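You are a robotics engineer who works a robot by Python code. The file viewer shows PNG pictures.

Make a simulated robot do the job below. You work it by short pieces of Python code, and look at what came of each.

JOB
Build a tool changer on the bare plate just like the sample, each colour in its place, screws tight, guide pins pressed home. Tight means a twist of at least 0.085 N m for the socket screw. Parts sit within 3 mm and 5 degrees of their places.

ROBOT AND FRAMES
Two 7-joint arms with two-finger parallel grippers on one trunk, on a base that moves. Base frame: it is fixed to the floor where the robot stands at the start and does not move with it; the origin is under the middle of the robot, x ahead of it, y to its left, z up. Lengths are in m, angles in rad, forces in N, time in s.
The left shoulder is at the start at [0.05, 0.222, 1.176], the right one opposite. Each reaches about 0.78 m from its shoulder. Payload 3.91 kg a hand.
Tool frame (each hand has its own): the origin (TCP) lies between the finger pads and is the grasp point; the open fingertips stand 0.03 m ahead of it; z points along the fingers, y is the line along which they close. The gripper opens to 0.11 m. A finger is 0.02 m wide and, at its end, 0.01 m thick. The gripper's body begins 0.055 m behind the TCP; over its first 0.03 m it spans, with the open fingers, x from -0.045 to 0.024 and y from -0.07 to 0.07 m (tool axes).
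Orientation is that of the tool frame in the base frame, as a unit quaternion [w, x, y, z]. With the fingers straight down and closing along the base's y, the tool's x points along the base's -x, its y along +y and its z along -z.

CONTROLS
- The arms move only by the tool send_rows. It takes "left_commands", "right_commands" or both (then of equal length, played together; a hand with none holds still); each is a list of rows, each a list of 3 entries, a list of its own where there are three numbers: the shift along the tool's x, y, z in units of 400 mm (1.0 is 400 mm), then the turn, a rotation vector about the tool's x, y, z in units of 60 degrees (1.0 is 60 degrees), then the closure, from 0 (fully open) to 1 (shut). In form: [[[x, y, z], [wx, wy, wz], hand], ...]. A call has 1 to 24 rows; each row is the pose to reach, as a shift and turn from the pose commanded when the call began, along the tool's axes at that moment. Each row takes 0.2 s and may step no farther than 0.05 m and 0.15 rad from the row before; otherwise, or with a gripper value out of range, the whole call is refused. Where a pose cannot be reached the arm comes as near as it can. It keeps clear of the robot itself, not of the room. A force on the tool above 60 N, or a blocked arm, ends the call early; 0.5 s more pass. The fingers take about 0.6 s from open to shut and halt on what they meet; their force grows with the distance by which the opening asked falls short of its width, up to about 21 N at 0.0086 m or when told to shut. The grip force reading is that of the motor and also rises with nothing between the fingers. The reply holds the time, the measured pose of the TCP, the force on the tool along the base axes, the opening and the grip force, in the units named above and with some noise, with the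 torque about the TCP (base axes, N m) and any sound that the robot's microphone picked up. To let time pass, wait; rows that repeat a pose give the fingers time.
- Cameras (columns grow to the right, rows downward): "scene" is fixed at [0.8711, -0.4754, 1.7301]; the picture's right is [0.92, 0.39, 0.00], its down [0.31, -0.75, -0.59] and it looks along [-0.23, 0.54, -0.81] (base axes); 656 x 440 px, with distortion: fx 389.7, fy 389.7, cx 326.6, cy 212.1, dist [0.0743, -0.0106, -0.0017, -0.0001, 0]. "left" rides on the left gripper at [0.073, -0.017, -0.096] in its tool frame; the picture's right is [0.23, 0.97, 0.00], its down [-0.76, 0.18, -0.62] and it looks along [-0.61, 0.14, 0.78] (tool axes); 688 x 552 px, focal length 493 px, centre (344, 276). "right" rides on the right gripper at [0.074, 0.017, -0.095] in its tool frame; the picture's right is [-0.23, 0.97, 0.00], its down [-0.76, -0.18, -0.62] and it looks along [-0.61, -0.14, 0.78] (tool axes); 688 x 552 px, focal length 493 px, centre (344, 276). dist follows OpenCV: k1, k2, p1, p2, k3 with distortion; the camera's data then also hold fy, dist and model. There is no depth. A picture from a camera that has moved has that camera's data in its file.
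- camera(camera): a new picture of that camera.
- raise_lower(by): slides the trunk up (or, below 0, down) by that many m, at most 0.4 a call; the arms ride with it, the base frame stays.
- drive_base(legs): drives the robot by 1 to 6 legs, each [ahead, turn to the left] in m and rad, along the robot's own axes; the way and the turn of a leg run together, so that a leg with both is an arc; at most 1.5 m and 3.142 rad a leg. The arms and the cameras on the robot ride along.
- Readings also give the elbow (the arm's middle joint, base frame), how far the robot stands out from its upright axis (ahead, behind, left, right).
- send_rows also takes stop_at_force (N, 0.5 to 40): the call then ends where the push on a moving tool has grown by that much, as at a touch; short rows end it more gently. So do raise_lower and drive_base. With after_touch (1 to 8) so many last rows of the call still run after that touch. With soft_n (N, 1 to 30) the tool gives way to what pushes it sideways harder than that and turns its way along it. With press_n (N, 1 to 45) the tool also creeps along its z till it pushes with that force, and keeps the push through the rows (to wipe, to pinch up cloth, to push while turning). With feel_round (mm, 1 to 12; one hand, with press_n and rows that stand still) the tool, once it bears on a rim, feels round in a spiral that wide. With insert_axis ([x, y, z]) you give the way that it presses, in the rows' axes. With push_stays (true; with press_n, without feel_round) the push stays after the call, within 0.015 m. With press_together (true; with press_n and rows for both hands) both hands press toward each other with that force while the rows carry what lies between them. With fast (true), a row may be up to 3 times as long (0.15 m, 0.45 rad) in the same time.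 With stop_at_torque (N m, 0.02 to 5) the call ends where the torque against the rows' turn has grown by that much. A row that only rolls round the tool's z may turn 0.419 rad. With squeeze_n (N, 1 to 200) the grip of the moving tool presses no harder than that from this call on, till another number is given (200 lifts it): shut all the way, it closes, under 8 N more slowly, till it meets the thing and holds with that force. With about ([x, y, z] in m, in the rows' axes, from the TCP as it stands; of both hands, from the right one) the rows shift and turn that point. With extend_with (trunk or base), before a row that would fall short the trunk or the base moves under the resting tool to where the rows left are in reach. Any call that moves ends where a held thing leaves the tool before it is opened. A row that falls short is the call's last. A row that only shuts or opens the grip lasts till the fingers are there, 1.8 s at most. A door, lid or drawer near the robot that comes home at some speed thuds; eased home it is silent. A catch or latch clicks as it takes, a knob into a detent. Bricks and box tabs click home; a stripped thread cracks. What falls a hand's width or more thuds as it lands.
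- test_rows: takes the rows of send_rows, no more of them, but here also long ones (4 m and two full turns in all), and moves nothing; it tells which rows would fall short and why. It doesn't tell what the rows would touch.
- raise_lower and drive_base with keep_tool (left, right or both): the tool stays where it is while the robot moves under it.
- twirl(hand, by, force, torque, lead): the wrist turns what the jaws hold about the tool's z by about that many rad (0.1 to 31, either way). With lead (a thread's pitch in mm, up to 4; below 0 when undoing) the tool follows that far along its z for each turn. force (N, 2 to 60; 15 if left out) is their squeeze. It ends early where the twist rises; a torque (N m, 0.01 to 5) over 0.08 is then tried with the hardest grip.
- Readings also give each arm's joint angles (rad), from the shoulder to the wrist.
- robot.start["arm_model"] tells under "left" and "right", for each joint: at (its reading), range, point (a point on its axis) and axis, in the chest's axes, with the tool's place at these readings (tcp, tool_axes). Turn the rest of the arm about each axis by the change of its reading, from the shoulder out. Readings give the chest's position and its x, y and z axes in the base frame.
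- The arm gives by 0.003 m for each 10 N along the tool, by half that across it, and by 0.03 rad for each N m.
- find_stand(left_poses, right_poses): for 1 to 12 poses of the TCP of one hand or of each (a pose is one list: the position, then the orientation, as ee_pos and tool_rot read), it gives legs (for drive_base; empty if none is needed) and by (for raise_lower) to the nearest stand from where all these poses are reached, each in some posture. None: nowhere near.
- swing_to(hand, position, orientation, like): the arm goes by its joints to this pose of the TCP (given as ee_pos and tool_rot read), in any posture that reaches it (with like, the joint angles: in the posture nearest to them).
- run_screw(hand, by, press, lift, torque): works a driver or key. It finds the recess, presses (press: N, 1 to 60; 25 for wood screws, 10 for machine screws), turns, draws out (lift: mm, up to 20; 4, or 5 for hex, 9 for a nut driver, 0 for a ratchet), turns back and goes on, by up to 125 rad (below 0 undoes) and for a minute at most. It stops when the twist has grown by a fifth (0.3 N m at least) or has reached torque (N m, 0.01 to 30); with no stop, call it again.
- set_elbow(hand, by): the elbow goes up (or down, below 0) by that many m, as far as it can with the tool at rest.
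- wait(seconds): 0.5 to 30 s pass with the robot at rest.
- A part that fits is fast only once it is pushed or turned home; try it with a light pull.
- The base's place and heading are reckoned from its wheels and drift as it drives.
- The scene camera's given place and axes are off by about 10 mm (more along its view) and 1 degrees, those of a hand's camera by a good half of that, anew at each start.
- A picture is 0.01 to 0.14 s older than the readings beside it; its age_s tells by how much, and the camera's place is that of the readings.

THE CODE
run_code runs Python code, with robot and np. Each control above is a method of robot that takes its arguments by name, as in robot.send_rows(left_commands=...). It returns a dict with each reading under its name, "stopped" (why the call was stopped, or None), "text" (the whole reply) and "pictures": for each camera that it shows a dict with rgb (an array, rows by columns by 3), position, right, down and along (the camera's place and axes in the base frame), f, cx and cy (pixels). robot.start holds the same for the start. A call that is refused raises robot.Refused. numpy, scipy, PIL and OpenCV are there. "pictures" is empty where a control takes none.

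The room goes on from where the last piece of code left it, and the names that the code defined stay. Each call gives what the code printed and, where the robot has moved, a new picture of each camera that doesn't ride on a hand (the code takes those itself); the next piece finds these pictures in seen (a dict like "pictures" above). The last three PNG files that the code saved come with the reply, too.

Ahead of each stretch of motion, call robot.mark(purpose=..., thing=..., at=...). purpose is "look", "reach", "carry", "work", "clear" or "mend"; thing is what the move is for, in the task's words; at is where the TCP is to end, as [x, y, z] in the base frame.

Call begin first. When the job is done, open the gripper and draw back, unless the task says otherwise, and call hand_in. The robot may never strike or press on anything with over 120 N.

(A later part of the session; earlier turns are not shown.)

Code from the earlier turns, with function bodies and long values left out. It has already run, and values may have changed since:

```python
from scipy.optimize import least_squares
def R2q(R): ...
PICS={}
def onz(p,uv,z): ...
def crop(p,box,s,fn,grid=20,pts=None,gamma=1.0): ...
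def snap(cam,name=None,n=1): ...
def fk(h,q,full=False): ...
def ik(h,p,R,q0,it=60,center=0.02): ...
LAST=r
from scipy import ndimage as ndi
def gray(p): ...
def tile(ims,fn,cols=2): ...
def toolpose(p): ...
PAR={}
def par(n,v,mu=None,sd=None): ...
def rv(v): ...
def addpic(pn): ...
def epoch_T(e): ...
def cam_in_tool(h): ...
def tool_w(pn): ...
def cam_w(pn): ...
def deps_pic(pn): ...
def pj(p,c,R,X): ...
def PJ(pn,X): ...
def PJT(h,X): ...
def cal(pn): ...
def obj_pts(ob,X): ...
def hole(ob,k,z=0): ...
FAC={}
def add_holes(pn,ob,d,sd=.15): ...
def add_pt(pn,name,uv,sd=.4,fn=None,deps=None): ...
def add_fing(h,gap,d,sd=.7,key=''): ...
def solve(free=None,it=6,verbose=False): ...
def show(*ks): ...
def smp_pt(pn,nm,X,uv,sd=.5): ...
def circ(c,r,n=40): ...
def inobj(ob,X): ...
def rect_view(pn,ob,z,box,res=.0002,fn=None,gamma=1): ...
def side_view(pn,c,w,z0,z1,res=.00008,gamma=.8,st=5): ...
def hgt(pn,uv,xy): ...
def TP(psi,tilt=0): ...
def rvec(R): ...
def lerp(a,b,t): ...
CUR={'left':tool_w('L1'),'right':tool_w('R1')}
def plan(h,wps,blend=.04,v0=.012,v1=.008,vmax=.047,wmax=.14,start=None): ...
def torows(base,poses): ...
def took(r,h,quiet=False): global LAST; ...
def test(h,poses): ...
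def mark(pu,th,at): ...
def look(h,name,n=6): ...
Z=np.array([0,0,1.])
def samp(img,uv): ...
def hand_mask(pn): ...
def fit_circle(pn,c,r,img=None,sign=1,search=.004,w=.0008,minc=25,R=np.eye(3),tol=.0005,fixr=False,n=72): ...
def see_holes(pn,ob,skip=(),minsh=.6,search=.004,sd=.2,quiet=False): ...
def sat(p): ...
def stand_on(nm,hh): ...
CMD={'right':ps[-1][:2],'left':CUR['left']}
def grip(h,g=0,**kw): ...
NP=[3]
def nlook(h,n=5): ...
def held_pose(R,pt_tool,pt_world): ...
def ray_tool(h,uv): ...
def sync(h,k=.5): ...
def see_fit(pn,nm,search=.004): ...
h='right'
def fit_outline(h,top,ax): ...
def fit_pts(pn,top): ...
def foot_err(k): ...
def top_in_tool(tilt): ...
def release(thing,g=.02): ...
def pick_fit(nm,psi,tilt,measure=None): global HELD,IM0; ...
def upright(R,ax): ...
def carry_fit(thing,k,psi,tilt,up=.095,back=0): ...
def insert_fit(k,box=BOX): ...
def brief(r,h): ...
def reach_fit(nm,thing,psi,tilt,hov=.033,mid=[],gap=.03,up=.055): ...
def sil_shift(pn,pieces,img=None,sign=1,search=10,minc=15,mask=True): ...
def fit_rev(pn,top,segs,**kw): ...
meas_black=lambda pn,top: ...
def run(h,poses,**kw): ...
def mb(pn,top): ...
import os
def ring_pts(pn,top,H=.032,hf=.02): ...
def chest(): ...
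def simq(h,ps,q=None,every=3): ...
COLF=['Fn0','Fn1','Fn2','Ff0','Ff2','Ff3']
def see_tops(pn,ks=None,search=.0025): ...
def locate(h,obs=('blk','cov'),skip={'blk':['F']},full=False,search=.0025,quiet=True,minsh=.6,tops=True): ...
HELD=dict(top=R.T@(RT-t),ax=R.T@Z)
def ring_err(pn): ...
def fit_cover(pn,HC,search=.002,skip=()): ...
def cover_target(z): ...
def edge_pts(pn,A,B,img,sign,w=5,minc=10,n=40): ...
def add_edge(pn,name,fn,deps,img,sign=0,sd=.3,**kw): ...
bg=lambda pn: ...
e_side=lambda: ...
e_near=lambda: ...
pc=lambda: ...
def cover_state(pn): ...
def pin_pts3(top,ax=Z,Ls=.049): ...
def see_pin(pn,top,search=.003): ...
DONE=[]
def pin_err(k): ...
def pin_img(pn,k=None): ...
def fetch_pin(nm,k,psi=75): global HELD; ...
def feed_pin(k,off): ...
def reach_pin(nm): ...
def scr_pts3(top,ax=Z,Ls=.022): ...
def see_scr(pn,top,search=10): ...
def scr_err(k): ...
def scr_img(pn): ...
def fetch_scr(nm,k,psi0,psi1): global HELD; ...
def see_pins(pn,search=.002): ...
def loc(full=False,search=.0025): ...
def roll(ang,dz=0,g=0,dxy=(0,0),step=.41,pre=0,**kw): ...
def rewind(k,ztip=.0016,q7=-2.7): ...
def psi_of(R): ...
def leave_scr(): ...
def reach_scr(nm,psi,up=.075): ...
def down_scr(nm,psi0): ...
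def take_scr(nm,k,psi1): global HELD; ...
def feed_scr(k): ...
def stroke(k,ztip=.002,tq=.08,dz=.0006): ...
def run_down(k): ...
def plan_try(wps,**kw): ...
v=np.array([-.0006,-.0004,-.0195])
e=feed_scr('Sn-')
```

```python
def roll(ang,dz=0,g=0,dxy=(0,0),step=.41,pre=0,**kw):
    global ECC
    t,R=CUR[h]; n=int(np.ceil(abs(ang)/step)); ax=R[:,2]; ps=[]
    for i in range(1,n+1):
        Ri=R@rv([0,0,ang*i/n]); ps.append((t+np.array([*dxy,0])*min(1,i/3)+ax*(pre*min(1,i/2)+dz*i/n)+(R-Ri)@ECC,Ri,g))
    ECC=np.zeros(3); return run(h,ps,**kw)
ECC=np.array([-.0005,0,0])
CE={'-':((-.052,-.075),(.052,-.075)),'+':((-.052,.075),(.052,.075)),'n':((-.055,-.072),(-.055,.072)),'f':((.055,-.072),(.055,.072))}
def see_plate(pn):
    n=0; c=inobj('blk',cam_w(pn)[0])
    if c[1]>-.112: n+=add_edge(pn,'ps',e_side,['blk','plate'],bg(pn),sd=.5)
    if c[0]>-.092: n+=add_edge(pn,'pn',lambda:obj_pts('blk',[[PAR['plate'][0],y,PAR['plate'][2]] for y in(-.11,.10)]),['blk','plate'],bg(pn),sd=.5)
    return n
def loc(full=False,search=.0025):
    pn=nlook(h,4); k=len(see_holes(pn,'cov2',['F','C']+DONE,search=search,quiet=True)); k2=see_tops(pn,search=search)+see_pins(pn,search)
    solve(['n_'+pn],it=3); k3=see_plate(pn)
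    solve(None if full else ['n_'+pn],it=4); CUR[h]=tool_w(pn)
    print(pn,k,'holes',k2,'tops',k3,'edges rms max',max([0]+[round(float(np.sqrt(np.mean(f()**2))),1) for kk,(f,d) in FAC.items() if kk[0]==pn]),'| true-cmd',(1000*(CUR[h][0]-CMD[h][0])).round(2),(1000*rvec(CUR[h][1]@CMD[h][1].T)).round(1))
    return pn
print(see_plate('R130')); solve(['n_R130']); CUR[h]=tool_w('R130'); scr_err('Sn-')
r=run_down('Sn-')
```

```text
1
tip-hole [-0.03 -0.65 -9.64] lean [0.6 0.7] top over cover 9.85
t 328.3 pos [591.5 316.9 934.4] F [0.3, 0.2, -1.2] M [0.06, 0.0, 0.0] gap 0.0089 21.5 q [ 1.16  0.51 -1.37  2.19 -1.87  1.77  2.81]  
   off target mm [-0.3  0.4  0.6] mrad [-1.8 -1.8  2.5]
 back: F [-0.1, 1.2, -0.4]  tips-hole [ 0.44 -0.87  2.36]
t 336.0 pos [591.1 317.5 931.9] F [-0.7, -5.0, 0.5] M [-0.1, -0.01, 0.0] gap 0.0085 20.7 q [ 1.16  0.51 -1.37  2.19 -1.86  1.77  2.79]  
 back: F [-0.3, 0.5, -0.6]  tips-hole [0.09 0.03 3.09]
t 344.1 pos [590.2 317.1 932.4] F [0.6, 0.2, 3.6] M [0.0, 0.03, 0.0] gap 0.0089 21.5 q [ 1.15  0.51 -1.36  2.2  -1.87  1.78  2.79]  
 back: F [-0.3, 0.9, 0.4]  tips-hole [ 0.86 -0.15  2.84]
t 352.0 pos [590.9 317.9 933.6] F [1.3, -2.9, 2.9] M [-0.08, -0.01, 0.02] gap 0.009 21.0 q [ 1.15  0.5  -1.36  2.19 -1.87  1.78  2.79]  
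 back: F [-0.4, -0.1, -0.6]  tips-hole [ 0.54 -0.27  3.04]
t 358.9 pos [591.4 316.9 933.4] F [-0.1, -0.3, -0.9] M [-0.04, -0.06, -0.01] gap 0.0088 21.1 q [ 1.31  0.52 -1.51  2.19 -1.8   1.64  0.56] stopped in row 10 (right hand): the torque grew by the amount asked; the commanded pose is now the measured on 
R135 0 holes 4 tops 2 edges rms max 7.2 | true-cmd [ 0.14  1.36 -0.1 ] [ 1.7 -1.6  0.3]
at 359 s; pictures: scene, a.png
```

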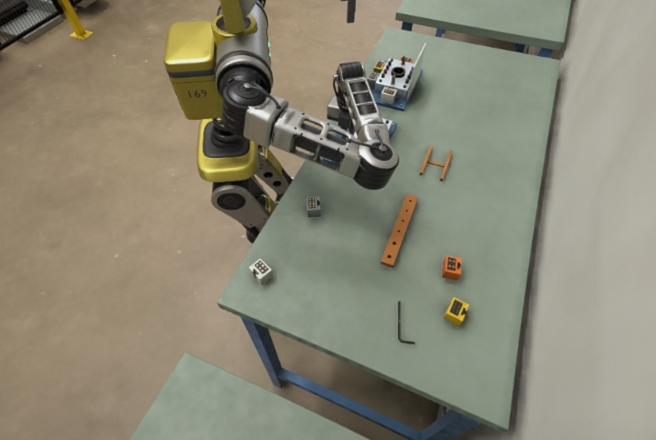

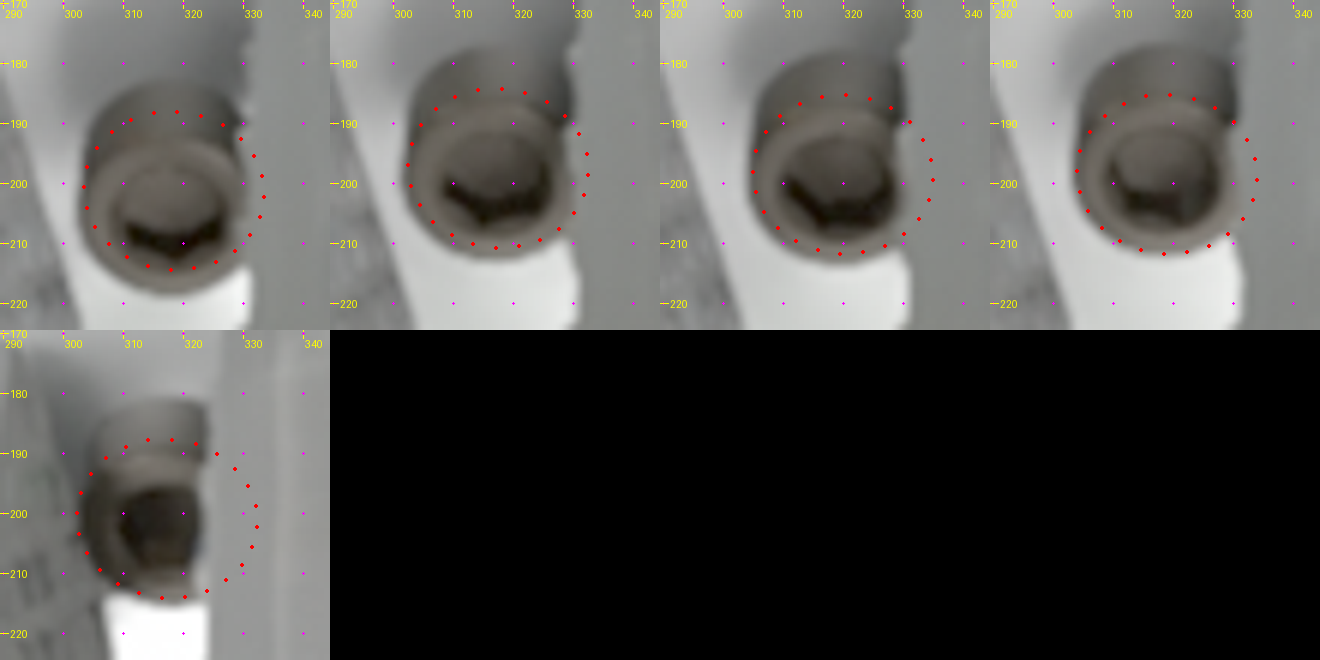

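```python
def prune(th=3.5):
    for k,(f,d) in list(FAC.items()):
        v=np.sqrt(np.mean(f()**2))
        if v>th: print('drop',k,round(v,1)); FAC.pop(k)
prune(); solve(it=4); ZT=PAR['zt'][0]
S1=snap('scene',None,10)
a=rect_view('R33',None,ZT+.002,(.865,.955,-.195,-.07),.00018,gamma=.8); b=rect_view('R34',None,ZT+.002,(.865,.955,-.195,-.07),.00018,gamma=.8); c=rect_view('R35',None,ZT+.002,(.865,.955,-.195,-.07),.00018,gamma=.8); d=rect_view('S0',None,ZT+.002,(.865,.955,-.195,-.07),.00018)
tile([a,b,c,d],'a.png')
ZM=ZT+.034
tile([rect_view('S0',None,ZM,(x-.04,x+.04,y-.04,y+.04),.00016) for x,y in((.97,.04),(1.003,-.066),(.585,.08),(.55,-.145))]+[rect_view('L0',None,ZM,(.545,.625,.04,.12),.00016),rect_view('R0',None,ZM,(.51,.59,-.185,-.105),.00016)],'b.png',3)
```

```text
drop ('R135', 'topFn0') 7.2
drop ('R135', 'topP-') 3.7
at 359 s; pictures: a.png, b.png
```

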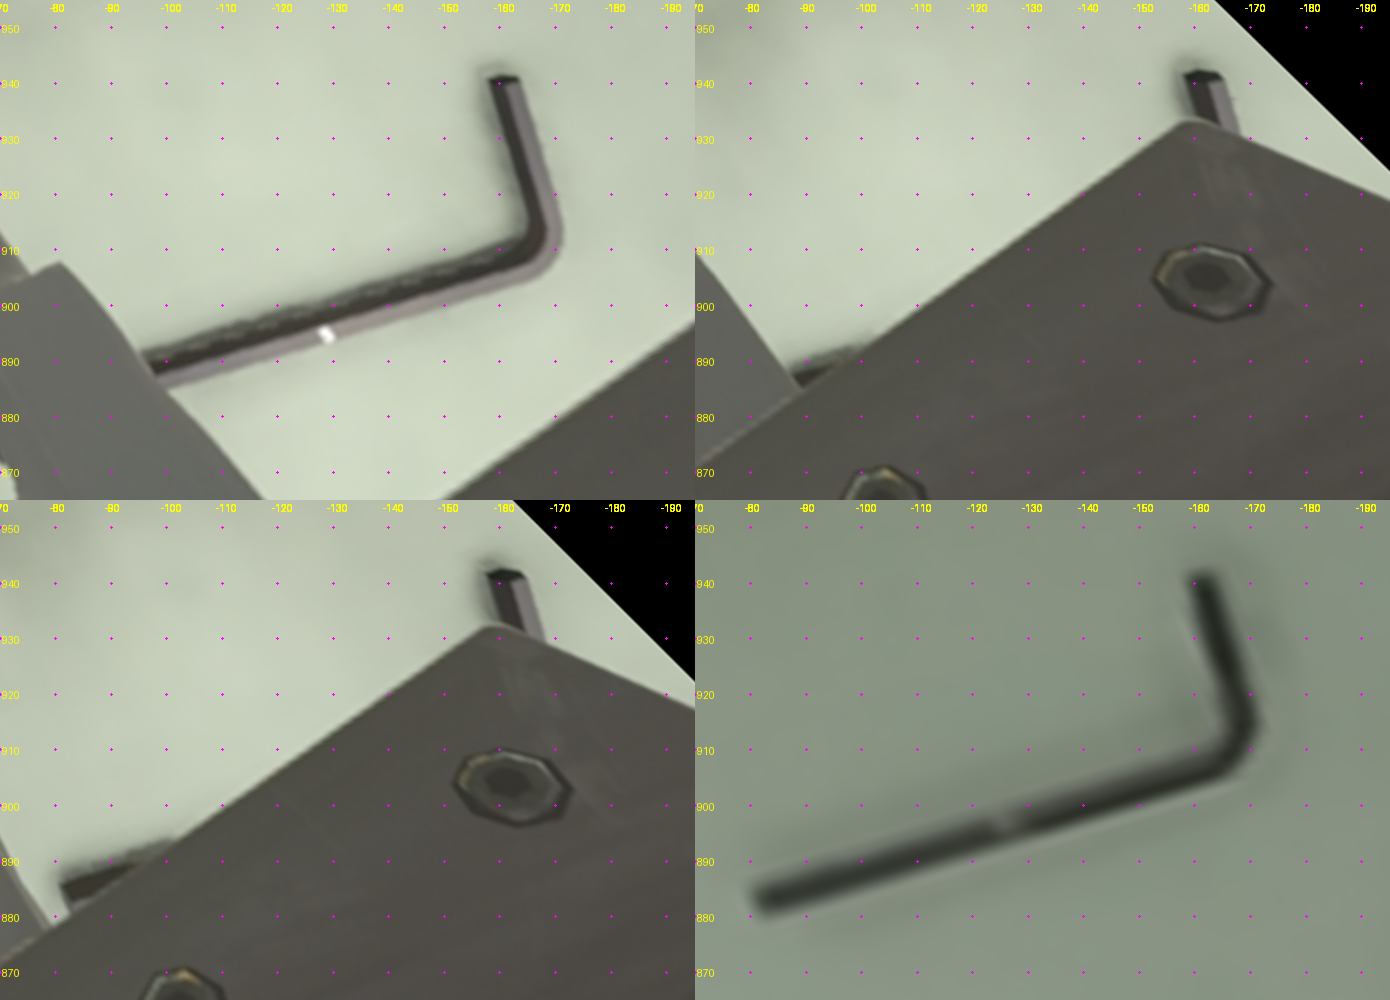

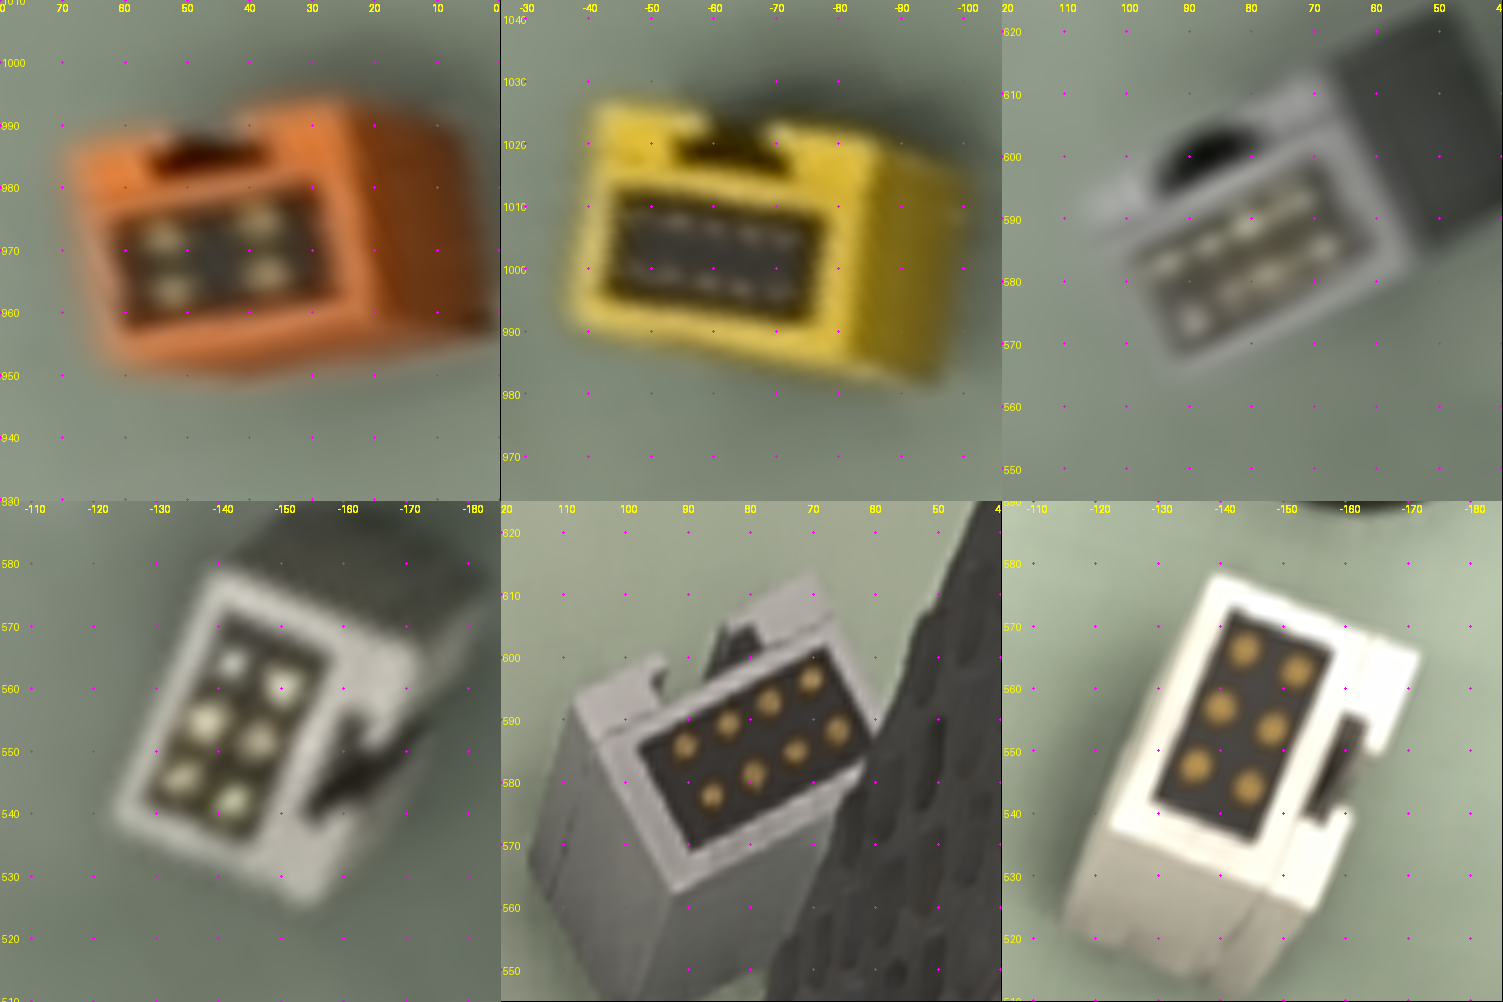

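```python
c0,Rc=chest(); HD=np.degrees(np.arctan2(Rc[1,0],Rc[0,0]))
KEY=dict(c=np.array([.9083,-.1707,ZT+.0022]),az=105.7); KL=.0926; KS=.034
def uvec(az): return np.array([np.cos(np.radians(az)),np.sin(np.radians(az)),0])
RH=TP(HD+90,45); kp=c0+Rc@np.array([.37,-.04,-.135]); gH=kp-RH[:,2]*.028
u=-RH[:,0]; s_=-RH[:,1]; corner=kp-u*.05
RL=np.array([-s_,np.cross(u,-s_),u]).T; gL=corner-u*.003
print(kp,gL)
qR,e=ik('right',Rc.T@(gH-c0),Rc.T@RH,[1.6,.9,-1.9,2.2,-2.2,.8,.5]); print(qR.round(2),e)
for d in(.06,0):
    qL,e=ik('left',Rc.T@(gL-u*d-c0),Rc.T@RL,[1.6,.9,-1.6,2.0,1.2,-1.0,-1.5]); print(qL.round(2),e,(Rc@fk('left',qL,True)[2][3]+c0).round(2))
for k in('Sn+','Sf+','Sf-','Sn-'):
    q,e=ik('left',Rc.T@(hole('blk',k,.105)-c0),Rc.T@TP(45),qL); print(k,q.round(2),round(e,4),(Rc@fk('left',q,True)[2][3]+c0).round(2))
leave_scr(); t,R0_=CUR[h]; R=TP(KEY['az']-180); gk=KEY['c']+uvec(KEY['az'])*.05; gk[2]=ZT+.031
ps=plan(h,[(t+Z*.085,R0_,.0127),((.80,.10,1.02),TP(15),.02),(gk+Z*.10,R,.03),(gk+Z*.022,None,.03)],blend=[.03,.1,.03])
assert 'every row' in test(h,ps)['text']; mark('reach','hex key',gk); run(h,ps)
pn=nlook(h)
def key_pts(c,u,s): return np.vstack([c+u*x for x in np.linspace(0,KL,12)]+[c+s*x for x in np.linspace(0,KS,5)])
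crop(PICS[pn],(100,0,450,300),4,'a.png',20,pts=PJ(pn,key_pts(KEY['c'],uvec(KEY['az']),uvec(KEY['az']-90))))
```

```text
[0.6334 0.3744 1.0403] [0.6142 0.4066 1.0778]
[ 1.77  0.94 -1.73  2.12 -1.08  0.81 -0.58] 1.9874133175957573e-05
[ 1.65  0.86 -1.37  2.07  2.01 -1.03 -1.96] 3.6764828694790905e-05 [0.3  0.72 1.19]
[ 1.57  0.73 -1.44  2.07  1.84 -0.92 -1.86] 2.3741641324187663e-05 [0.33 0.71 1.18]
Sn+ [ 1.77  0.41 -1.74  1.93  1.72 -1.43 -1.4 ] 0.0 [0.41 0.66 1.23]
Sf+ [ 1.74  0.22 -1.74  1.53  1.74 -1.45 -1.61] 0.0 [0.45 0.62 1.22]
Sf- [ 1.76 -0.1  -1.72  1.44  1.78 -1.43 -1.39] 0.0 [0.5  0.54 1.23]
Sn- [ 1.8   0.04 -1.71  1.84  1.76 -1.39 -1.13] 0.0 [0.48 0.58 1.24]
t 359.6 pos [591.4 317.  933.4] F [-1.1, -0.6, -0.8] M [-0.03, -0.01, 0.01] gap 0.0131 0.0 q [ 1.31  0.52 -1.51  2.19 -1.8   1.64  0.57]  ['right_mean force: [0.01, 0.21, 0.4]']
   off target mm [-0.1 -0.6  0.1] mrad [-0.9  0.8 -7.2]
27 rows: every row is in reach
t 363.0 pos [ 807.6   68.9 1012.8] F [0.1, 0.0, 0.9] M [-0.01, 0.0, 0.0] gap 0.0218 0.0 q [ 1.36  1.45 -1.26  1.97 -1.55  1.67  1.  ]  
t 366.1 pos [ 892.7 -123.3  902.5] F [0.0, -1.1, 0.0] M [-0.01, -0.02, 0.01] gap 0.0309 0.0 q [ 1.1   1.56 -1.38  1.35 -1.51  1.3   1.61]  
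   off target mm [-2.1 -0.7  0.1] mrad [ 0.8  4.4 -0.2]
at 366 s; pictures: scene, a.png
```

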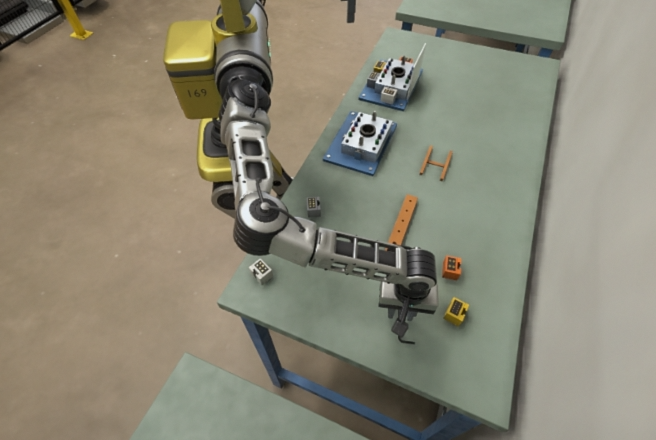

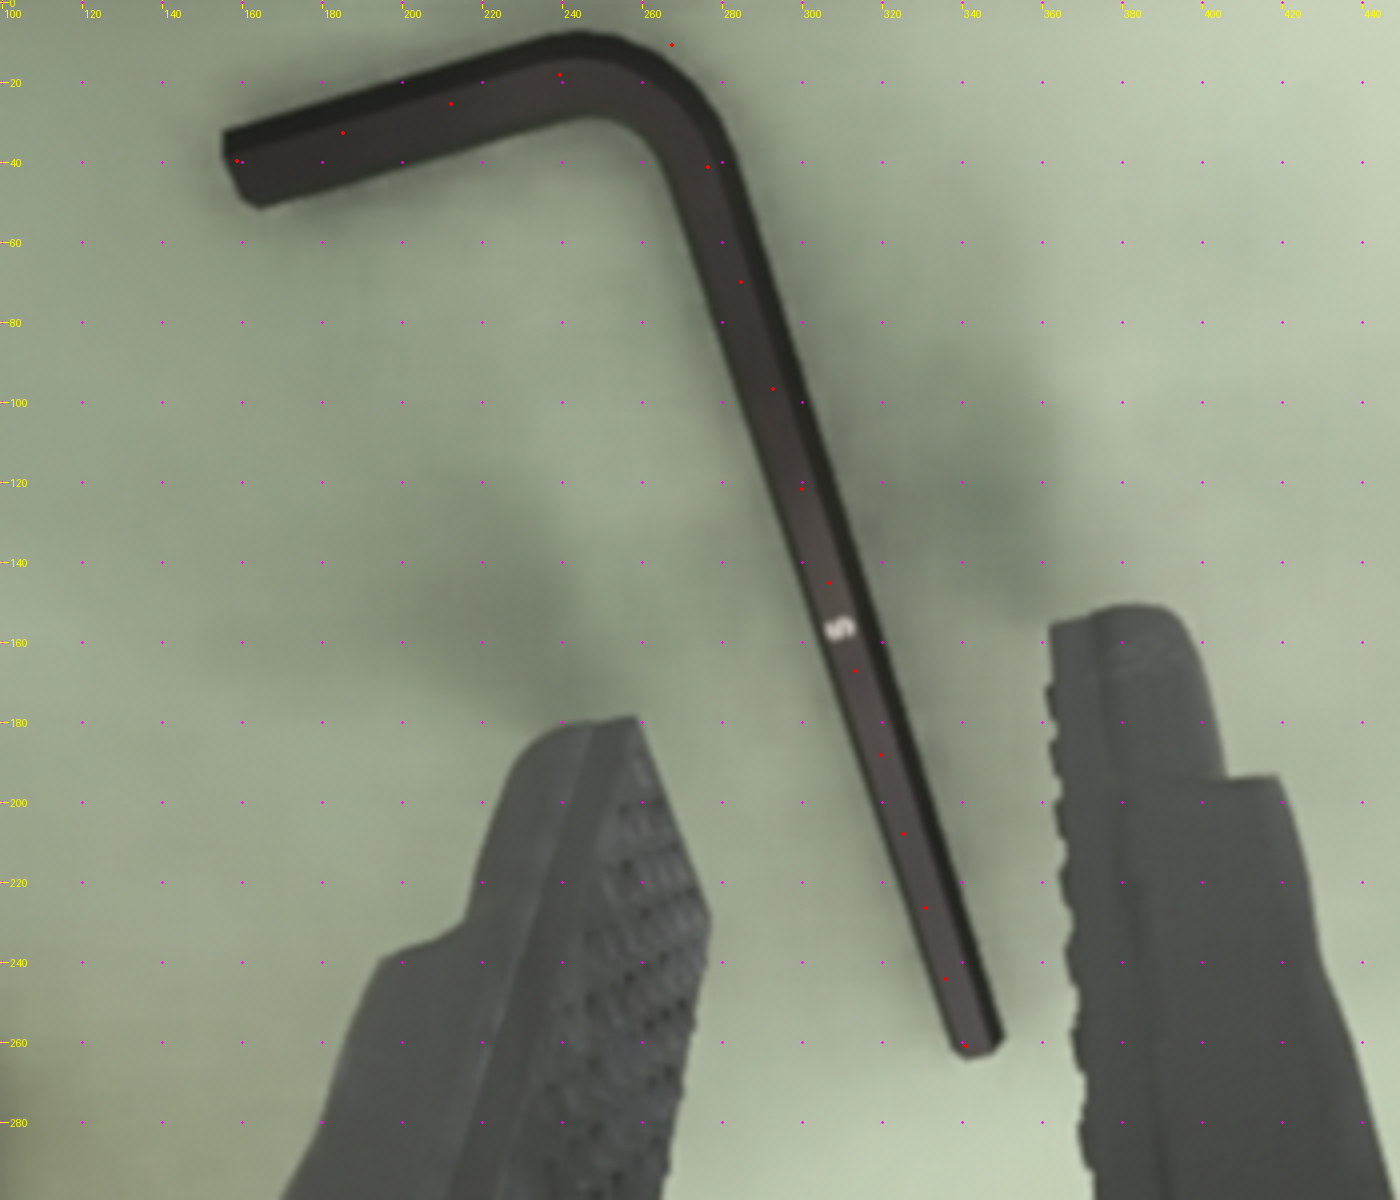

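```python
def band(pn,A,B,r=.0027,w=8,n=25,img=None):
    """centre points of a dark rod seen along A-B"""
    g=gray(PICS[pn]) if img is None else img; X=np.linspace(A,B,n); U=PJ(pn,X); d=U[-1]-U[0]; d/=np.linalg.norm(d); N=np.array([-d[1],d[0]]); c,Rcam=cam_w(pn); out=[];W=[]
    for x,u_ in zip(X,U):
        rp=r*493/((x-c)@Rcam[:,2]); s=np.arange(-rp-w,rp+w,.1); uv=u_+s[:,None]*N; v=samp(g,uv); m=samp(hand_mask(pn),uv)
        dv=ndi.gaussian_filter1d(v,7,order=1,mode='nearest')*(ndi.minimum_filter1d(m,25)>.9); i=dv.argmin(); j=dv.argmax()
        if -dv[i]*30>15 and dv[j]*30>15 and abs((s[j]-s[i])/2/rp-1)<.22: out.append(u_+N*(s[i]+s[j])/2); W.append((s[j]-s[i])/rp*r)
    return np.array(out).reshape(-1,2),np.median(W) if W else 0
def ldist(pn,A,B,P):
    U=PJ(pn,[A,B]); d=U[1]-U[0]; d/=np.linalg.norm(d); return (P-U[0])@np.array([-d[1],d[0]])
def fit_key(pns,c,u,s,sd,w=8,fr=np.eye(3),about=None):
    about=c if about is None else about
    def pose(v):
        Q=rv(fr@v[3:]); return about+Q@(c-about)+fr@v[:3],Q@u,Q@s
    v=np.zeros(6)
    for it in range(2):
        cc,uu,ss=pose(v); D=[(q,band(q,cc+uu*.01,cc+uu*(KL-.004),w=w),band(q,cc+ss*.01,cc+ss*(KS-.004),w=w,n=12)) for q in pns]
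        def f(v):
            cc,uu,ss=pose(v); return np.r_[np.concatenate([np.r_[ldist(q,cc,cc+uu*KL,a[0]),ldist(q,cc,cc+ss*KS,b[0])] for q,a,b in D])/.5,v/np.array(sd)]
        sol=least_squares(f,v,loss='soft_l1',x_scale=1e-3); v=sol.x; w=4
    print([(q,len(a[0]),round(a[1]*1000,2),len(b[0]),round(b[1]*1000,2)) for q,a,b in D],'change',(1000*v).round(2),'rms',round(float(np.sqrt(np.mean(sol.fun**2))),2))
    return pose(v)
KEY['c'][2]=ZT+.0025
kc,ku,ks=fit_key([pn],KEY['c'],uvec(KEY['az']),uvec(KEY['az']-90),[.003,.003,1e-6,1e-6,1e-6,.03])
KEY=dict(c=kc,az=np.degrees(np.arctan2(ku[1],ku[0]))); print(KEY,(onz(cal(pn),(343.5,263.6),ZT+.005)-kc)@ku)
sync(h,.7); R=TP(KEY['az']-180); gk=kc+ku*.05; gk[2]=ZT+.030
run(h,[(gk+Z*z,R,.02) for z in(.016,.009,.004,.0015,-.001)],stop_at_force=2.5)
pn=nlook(h); kc,ku,ks=fit_key([pn],kc,ku,ks,[.003,.003,1e-6,1e-6,1e-6,.03]); t,R=CUR[h]; print(1000*R.T@(kc+ku*.05-t),R.T@ku)
```

```text
[('R136', 24, np.float64(5.56), 12, np.float64(6.51))] change [ 0.58  0.11  0.   -0.   -0.   20.47] rms 0.16
{'c': array([ 0.9089, -0.1706,  0.8519]), 'az': np.float64(106.8729434760882)} 0.09214596193751752
t 367.9 pos [ 895.4 -124.1  880.6] F [0.8, 0.3, 1.0] M [0.04, 0.02, -0.02] gap 0.0198 0.1 q [ 1.06  1.53 -1.41  1.32 -1.5   1.23  1.59] stopped in row 5 (right hand): the force on the tool changed by as much as was asked; the commanded pose now l 
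   off target mm [ 1.  -1.4  2.2] mrad [-7.2  0.4 -6.3]
[('R137', 16, np.float64(5.6), 12, np.float64(6.38))] change [ 1.03  0.19  0.   -0.    0.   -1.69] rms 0.1
[-1.4681 -1.0145 28.9981] [-1.      0.0044 -0.0063]
at 368 s; pictures: scene
```

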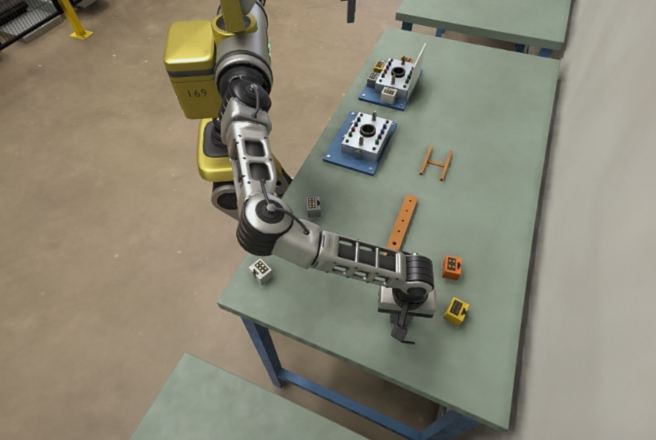

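```python
KEYHOME=dict(t=CUR[h][0].copy(),R=CUR[h][1].copy(),c=kc.copy(),u=ku.copy(),s=ks.copy())
t,R=CUR[h]; KR=(R.T@(kc-t)*[1,0,1]-[0,0,.0006],np.array([-1.,0,-.006]),R.T@ks)
run(h,[(t+Z*.0002,R,0)]); CUR[h]=CMD[h]; t,R=CUR[h]
mark('carry','hex key',gH); run(h,plan(h,[(t+Z*.03,R)],v0=.003))
def key_in(h,pn,K,sd,w=8,about=None):
    t,R=tool_w(pn); c,u,s=fit_key([pn],t+R@K[0],R@K[1],R@K[2],sd,w,R,None if about is None else t+R@about); return R.T@(c-t),R.T@u,R.T@s
pn=nlook(h); KR=key_in(h,pn,KR,[.0002,.0003,.0002,.3,.02,.01],14,np.array([0,0,.028])); print(KR)
crop(PICS[pn],(80,0,430,320),3,'a.png',20,pts=PJT(h,key_pts(*KR)))
```

```text
t 368.5 pos [ 895.4 -124.1  880.6] F [0.1, 0.6, 0.4] M [0.03, -0.03, -0.03] gap 0.0049 20.7 q [ 1.06  1.53 -1.41  1.32 -1.5   1.23  1.59]  
   off target mm [ 0.5 -0.1 -0.5] mrad [-0.8  1.  -0.2]
t 369.9 pos [ 892.8 -123.9  909.6] F [-0.5, -0.5, 0.3] M [0.02, -0.01, 0.01] gap 0.0049 20.9 q [ 1.1   1.57 -1.36  1.36 -1.52  1.32  1.6 ]  
   off target mm [-1.6 -1.2 -1.2] mrad [-7.2  0.4 -6.3]
[('R138', 8, np.float64(5.58), 12, np.float64(6.37))] change [  0.09  -0.01   0.01 -45.47  -6.97   0.98] rms 0.14
(array([0.0486, 0.0001, 0.0291]), array([-0.9999, -0.0014, -0.0129]), array([-0.0035, -0.999 ,  0.0441]))
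at 370 s; pictures: scene, a.png
```

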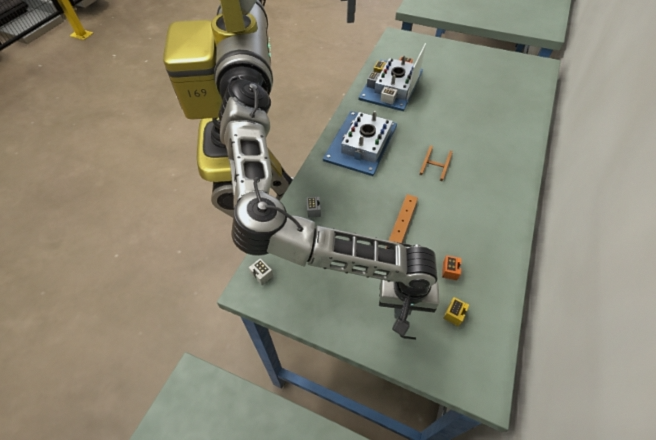

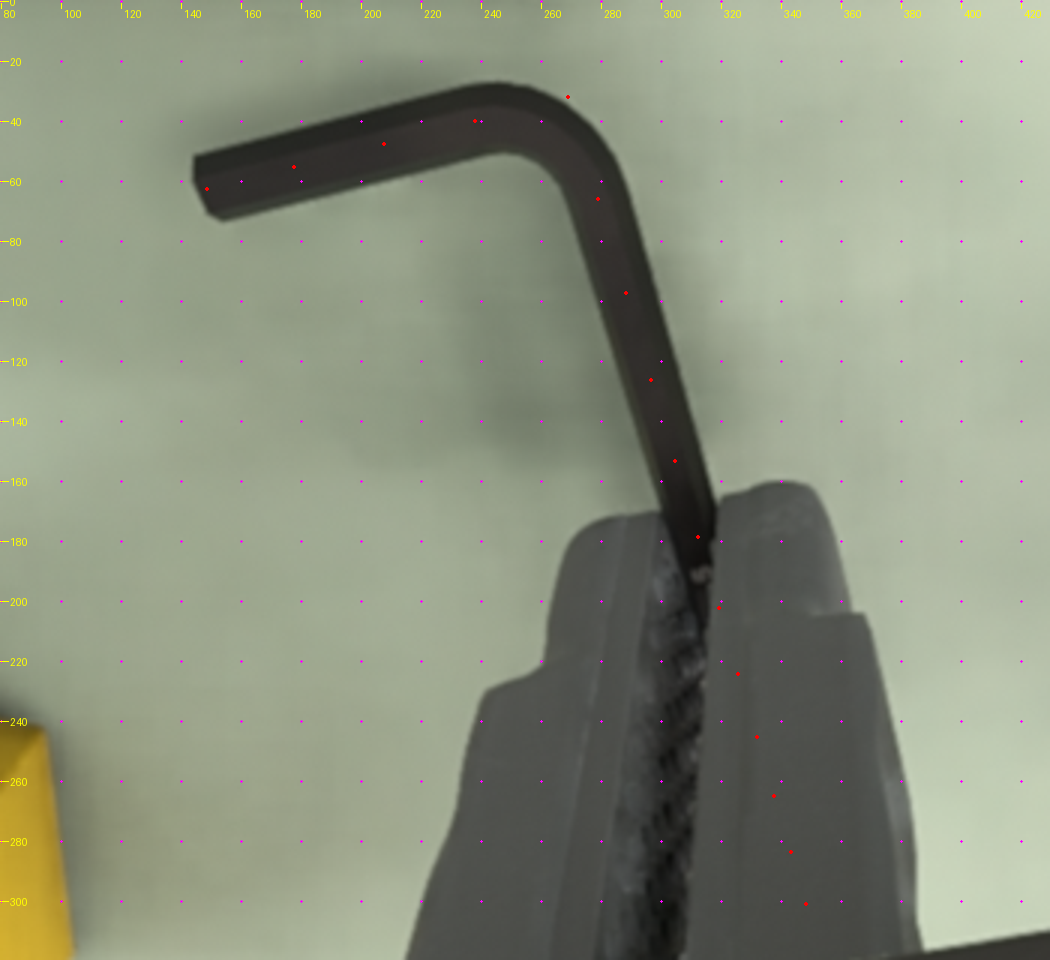

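```python
c0,Rc=chest()
def left_grasp(t,R,K):
    c=t+R@K[0]; u=R@K[1]; u/=np.linalg.norm(u); s=R@K[2]; s=s-u*(s@u); s/=np.linalg.norm(s); RL=np.array([-s,np.cross(u,-s),u]).T
    return c-RL@np.array([.002,0,.002]),RL
gL,RL=left_grasp(gH,RH,KR); pre=gL-RL[:,2]*.085
qL,e=ik('left',Rc.T@(pre-c0),Rc.T@RL,[1.65,.86,-1.37,2.07,2.01,-1.03,-1.96]); print(qL,e,pre)
q0=np.array(LAST['left_joint angles'])
for s in np.linspace(0,1,9):
    p,R_,pts,_=fk('left',q0+(qL-q0)*s,True); print((Rc@p+c0).round(2),(Rc@R_[:,2]).round(2),'elbow',(Rc@pts[3]+c0).round(2))
```

```text
[ 1.6251  0.9125 -1.3074  2.0791  2.0581 -1.0788 -2.032 ] 2.8841164047282144e-05 [0.5819 0.4572 1.1346]
[0.48 0.58 1.16] [ 0.  0. -1.] elbow [0.2  0.67 1.36]
[0.45 0.63 1.17] [ 0.15 -0.05 -0.99] elbow [0.14 0.67 1.34]
[0.44 0.66 1.17] [ 0.31 -0.13 -0.94] elbow [0.09 0.68 1.29]
[0.44 0.67 1.15] [ 0.45 -0.23 -0.86] elbow [0.08 0.68 1.24]
[0.46 0.66 1.14] [ 0.54 -0.35 -0.76] elbow [0.08 0.7  1.19]
[0.5  0.63 1.13] [ 0.57 -0.47 -0.67] elbow [0.12 0.71 1.16]
[0.54 0.58 1.13] [ 0.54 -0.57 -0.62] elbow [0.17 0.73 1.14]
[0.57 0.52 1.14] [ 0.46 -0.63 -0.63] elbow [0.23 0.73 1.16]
[0.58 0.46 1.13] [ 0.37 -0.62 -0.7 ] elbow [0.28 0.73 1.19]
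at 370 s; pictures: none, as the robot has not moved
```

```python
mark('reach','hex key',gL)
r=robot.swing_to(hand='left',position=pre.tolist(),orientation=[float(x) for x in R2q(RL)],like=qL.tolist()); took(r,'left'); CMD['left']=(pre,RL)
print(1000*(CUR['left'][0]-pre),1000*rvec(CUR['left'][1]@RL.T),r['chest position'])
h='right'; sync(h,.3); t,R=CUR[h]
ps=plan(h,[(t+Z*.08,R),((.82,.10,1.05),TP(25,12)),(gH,RH)],blend=[.04,.1],v0=.006,v1=.005,vmax=.035)
assert 'every row' in test(h,ps)['text']; mark('carry','hex key',gH); run(h,ps)
pr=nlook('right'); KR=key_in(h,pr,KR,[.0002,.0003,.0002,.3,.02,.01],14,np.array([0,0,.028])); pl=nlook('left',8)
t,R=tool_w(pr); KW=(t+R@KR[0],R@KR[1],R@KR[2])
crop(PICS[pr],(0,0,688,400),1.3,'a.png',0,pts=PJ(pr,key_pts(*KW))); crop(PICS[pl],(0,0,688,450),2,'b.png',50,pts=PJ(pl,np.r_[key_pts(*KW),[hole('blk',k)+PAR['o'+k] for k in COLF]]))
```

```text
t 374.3 pos [ 583.1  456.5 1136.1] F [-0.8, -1.1, 0.4] M [0.0, 0.02, 0.03] gap 0.11 0.1 q [ 1.56  0.9  -1.23  2.07  2.03 -1.12 -2.01]  
[ 1.1917 -0.679   1.5189] [ 4.2399 -0.5809 -3.8111] [0.2955, 0.2188, 1.1757]
31 rows: every row is in reach
t 378.0 pos [ 816.2   99.5 1047.6] F [-0.7, -0.5, 0.4] M [0.01, 0.0, 0.02] gap 0.0049 20.7 q [ 1.24  1.46 -1.02  2.08 -1.61  1.58  0.74]  
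t 381.5 pos [ 644.5  356.7 1058.8] F [0.5, 0.0, -0.1] M [0.03, 0.02, 0.01] gap 0.0049 21.4 q [ 1.22  0.89 -1.09  2.12 -1.35  1.13 -0.43]  
   off target mm [ 0.9 -0.7 -1.3] mrad [ 3.1 -4.   0.7]
[('R139', 8, np.float64(5.53), 12, np.float64(6.3))] change [-0.02 -0.   -0.   12.62 -0.05  2.4 ] rms 0.1
at 382 s; pictures: scene, a.png, b.png
```

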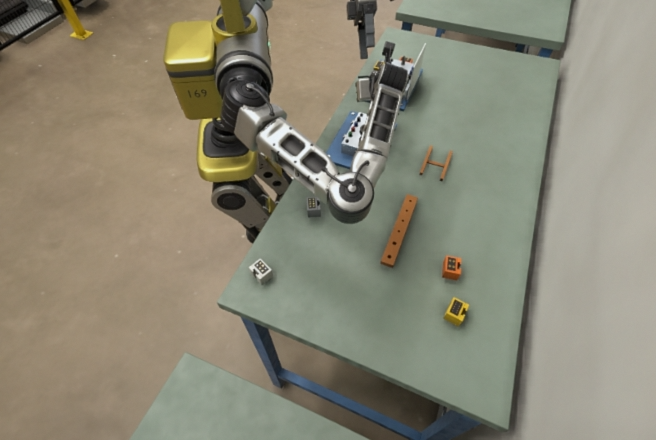

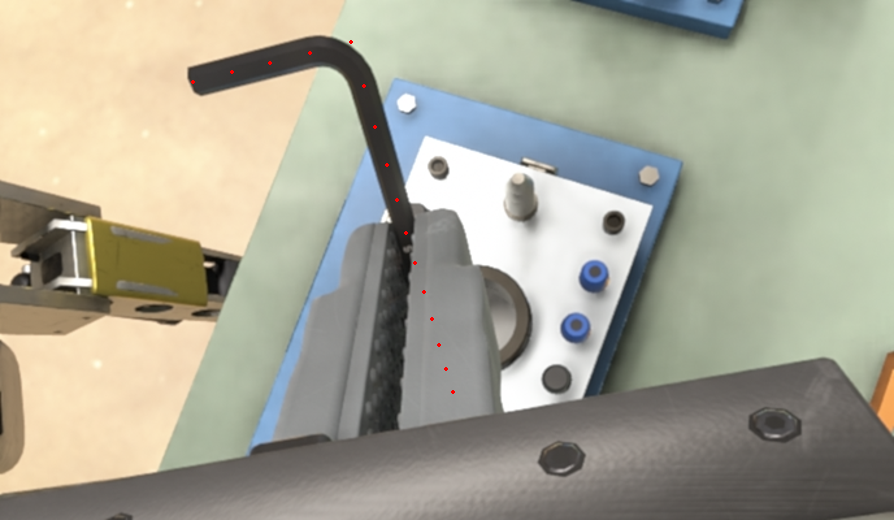

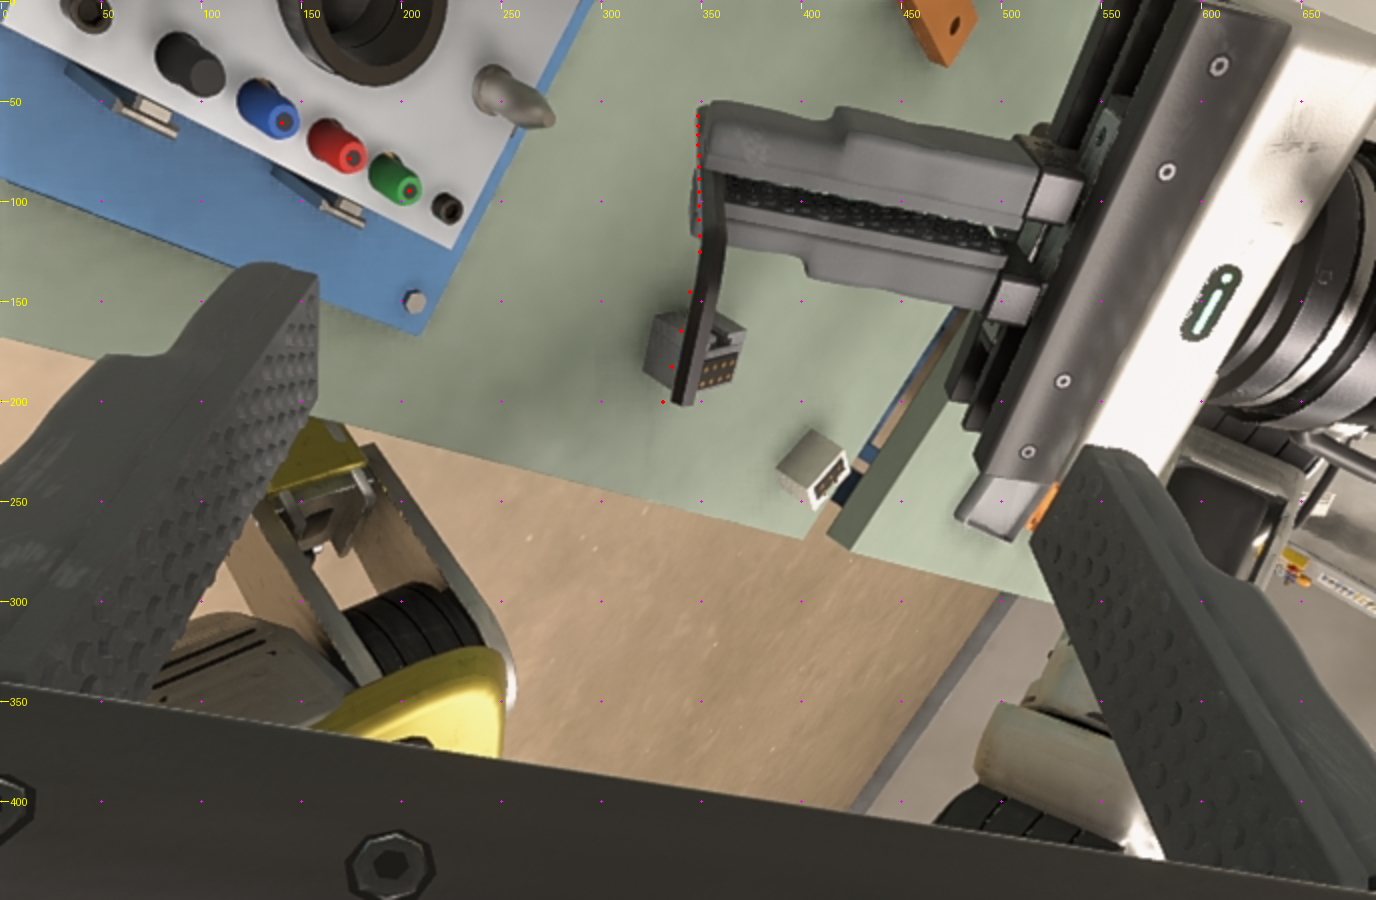

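```python
print(see_tops(pr),see_pins(pr),see_tops(pl),see_pins(pl)); solve(['n_'+pr,'n_'+pl]); print(see_plate(pl),see_plate(pr))
add_pt(pl,'cvc',(225.3,123.7),.4,lambda:obj_pts('cov2',[-.055,-.075,0]),['cov2'])
solve(verbose=1.6,it=4); show('he_left','he_right','n_'+pl,'n_'+pr,'fing')
t,R=tool_w(pr); KW=(t+R@KR[0],R@KR[1],R@KR[2])
KW=fit_key([pr,pl],*KW,[.003,.003,.003,.1,.05,.02],11,R,t+R@[0,0,.028]); KR=(R.T@(KW[0]-t),R.T@KW[1],R.T@KW[2]); print(KR)
crop(PICS[pl],(300,40,420,220),6,'b.png',20,gamma=.7,pts=PJ(pl,key_pts(*KW)))
```

```text
2 0 3 0
2 1
{('R85', 'topP-'): 3.0, ('R97', 'cov2'): 1.6, ('R97', 'topFn1'): 2.3, ('R132', 'pn'): 2.1, ('L140', 'topFn0'): 2.4, ('L140', 'cvc'): 1.7}
he_left [-0.24 -3.22 -0.78  1.18 -1.97 -7.56] +- [0.21 0.23 0.33 1.01 1.07 1.05]
he_right [ -0.29   7.34 -13.91  -7.95   3.56  -2.16] +- [0.07 0.07 0.22 0.31 0.36 0.44]
n_L140 [-0.25  0.25 -0.09  0.3   0.33 -0.32] +- [0.26 0.31 0.35 0.88 0.89 0.92]
n_R139 [ 0.42  0.07  0.04  0.17 -0.32  0.15] +- [0.18 0.21 0.35 0.94 0.91 0.97]
fing [ 9.84  0.87 29.65] +- [0.07 0.09 0.24]
[('R139', 8, np.float64(5.45), 12, np.float64(6.16)), ('L140', 6, np.float64(4.84), 2, np.float64(5.12))] change [ 0.4   0.27 -1.15  0.38 33.94  2.52] rms 0.51
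(array([0.049 , 0.0006, 0.0263]), array([-0.9998, -0.0062,  0.0209]), array([ 0.0024, -0.9995,  0.0311]))
at 382 s; pictures: b.png
```

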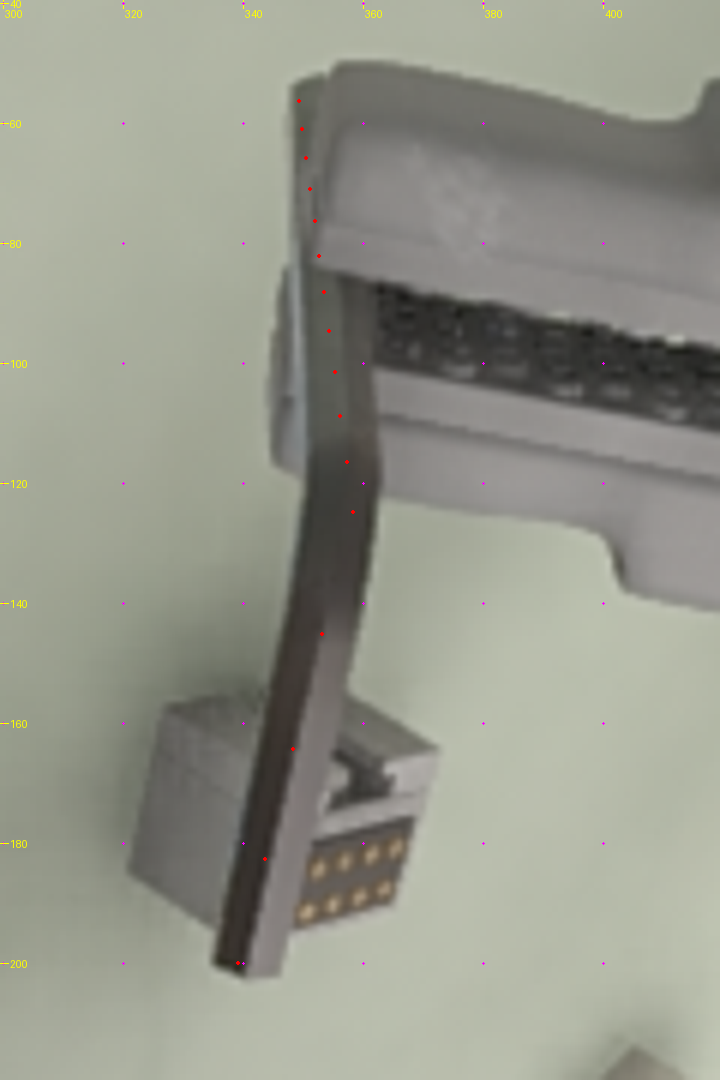

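```python
KR=(np.array([.049,.0003,.027]),np.array([-1,-.003,.004]),np.array([.003,-1,.008]))
t,R=tool_w(pr); gL,RL=left_grasp(t,R,KR)
h='left'; CUR[h]=tool_w(pl); sync(h,.7)
ps=plan(h,[(gL-RL[:,2]*.04,RL,.035),(gL,RL,.02)],v0=.005,v1=.004,vmax=.02,blend=.01)
assert 'every row' in test(h,ps)['text']; mark('reach','hex key',gL); run(h,ps)
pr=nlook('right'); pl=nlook('left',8); print(see_tops(pr),see_tops(pl)); solve(['n_'+pr,'n_'+pl]); print(see_plate(pl),see_plate(pr)); solve(['n_'+pr,'n_'+pl])
t,R=tool_w(pr); KW=(t+R@KR[0],R@KR[1],R@KR[2]); tl,Rl=tool_w(pl); KLf=(Rl.T@(KW[0]-tl),Rl.T@KW[1],Rl.T@KW[2]); print(KLf)
fc=[tl+Rl@[a*.0098,b*(LAST['left_finger_gap']/2+.0009),.03] for a in(-1,1) for b in(-1,1)]
tile([crop(PICS[pr],(100,0,400,260),2.5,None,20,gamma=.7,pts=PJ(pr,np.r_[key_pts(*KW),fc])),crop(PICS[pl],(260,90,440,400),3,None,20,gamma=.7,pts=PJ(pl,np.r_[key_pts(*KW),fc]))],'a.png')
```

```text
8 rows: every row is in reach
t 383.5 pos [ 613.9  402.6 1075.4] F [0.4, -0.1, -0.4] M [-0.02, 0.0, 0.04] gap 0.0212 0.1 q [ 1.5   0.72 -1.38  2.07  1.78 -0.96 -1.84]  
   off target mm [-0.7 -0.5 -0.3] mrad [-2.9 -3.8 -0.8]
2 3
2 0
(array([0.002 , 0.0004, 0.0022]), array([-0.0038, -0.0015,  1.    ]), array([-1.    , -0.0009, -0.0038]))
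at 384 s; pictures: scene, a.png
```

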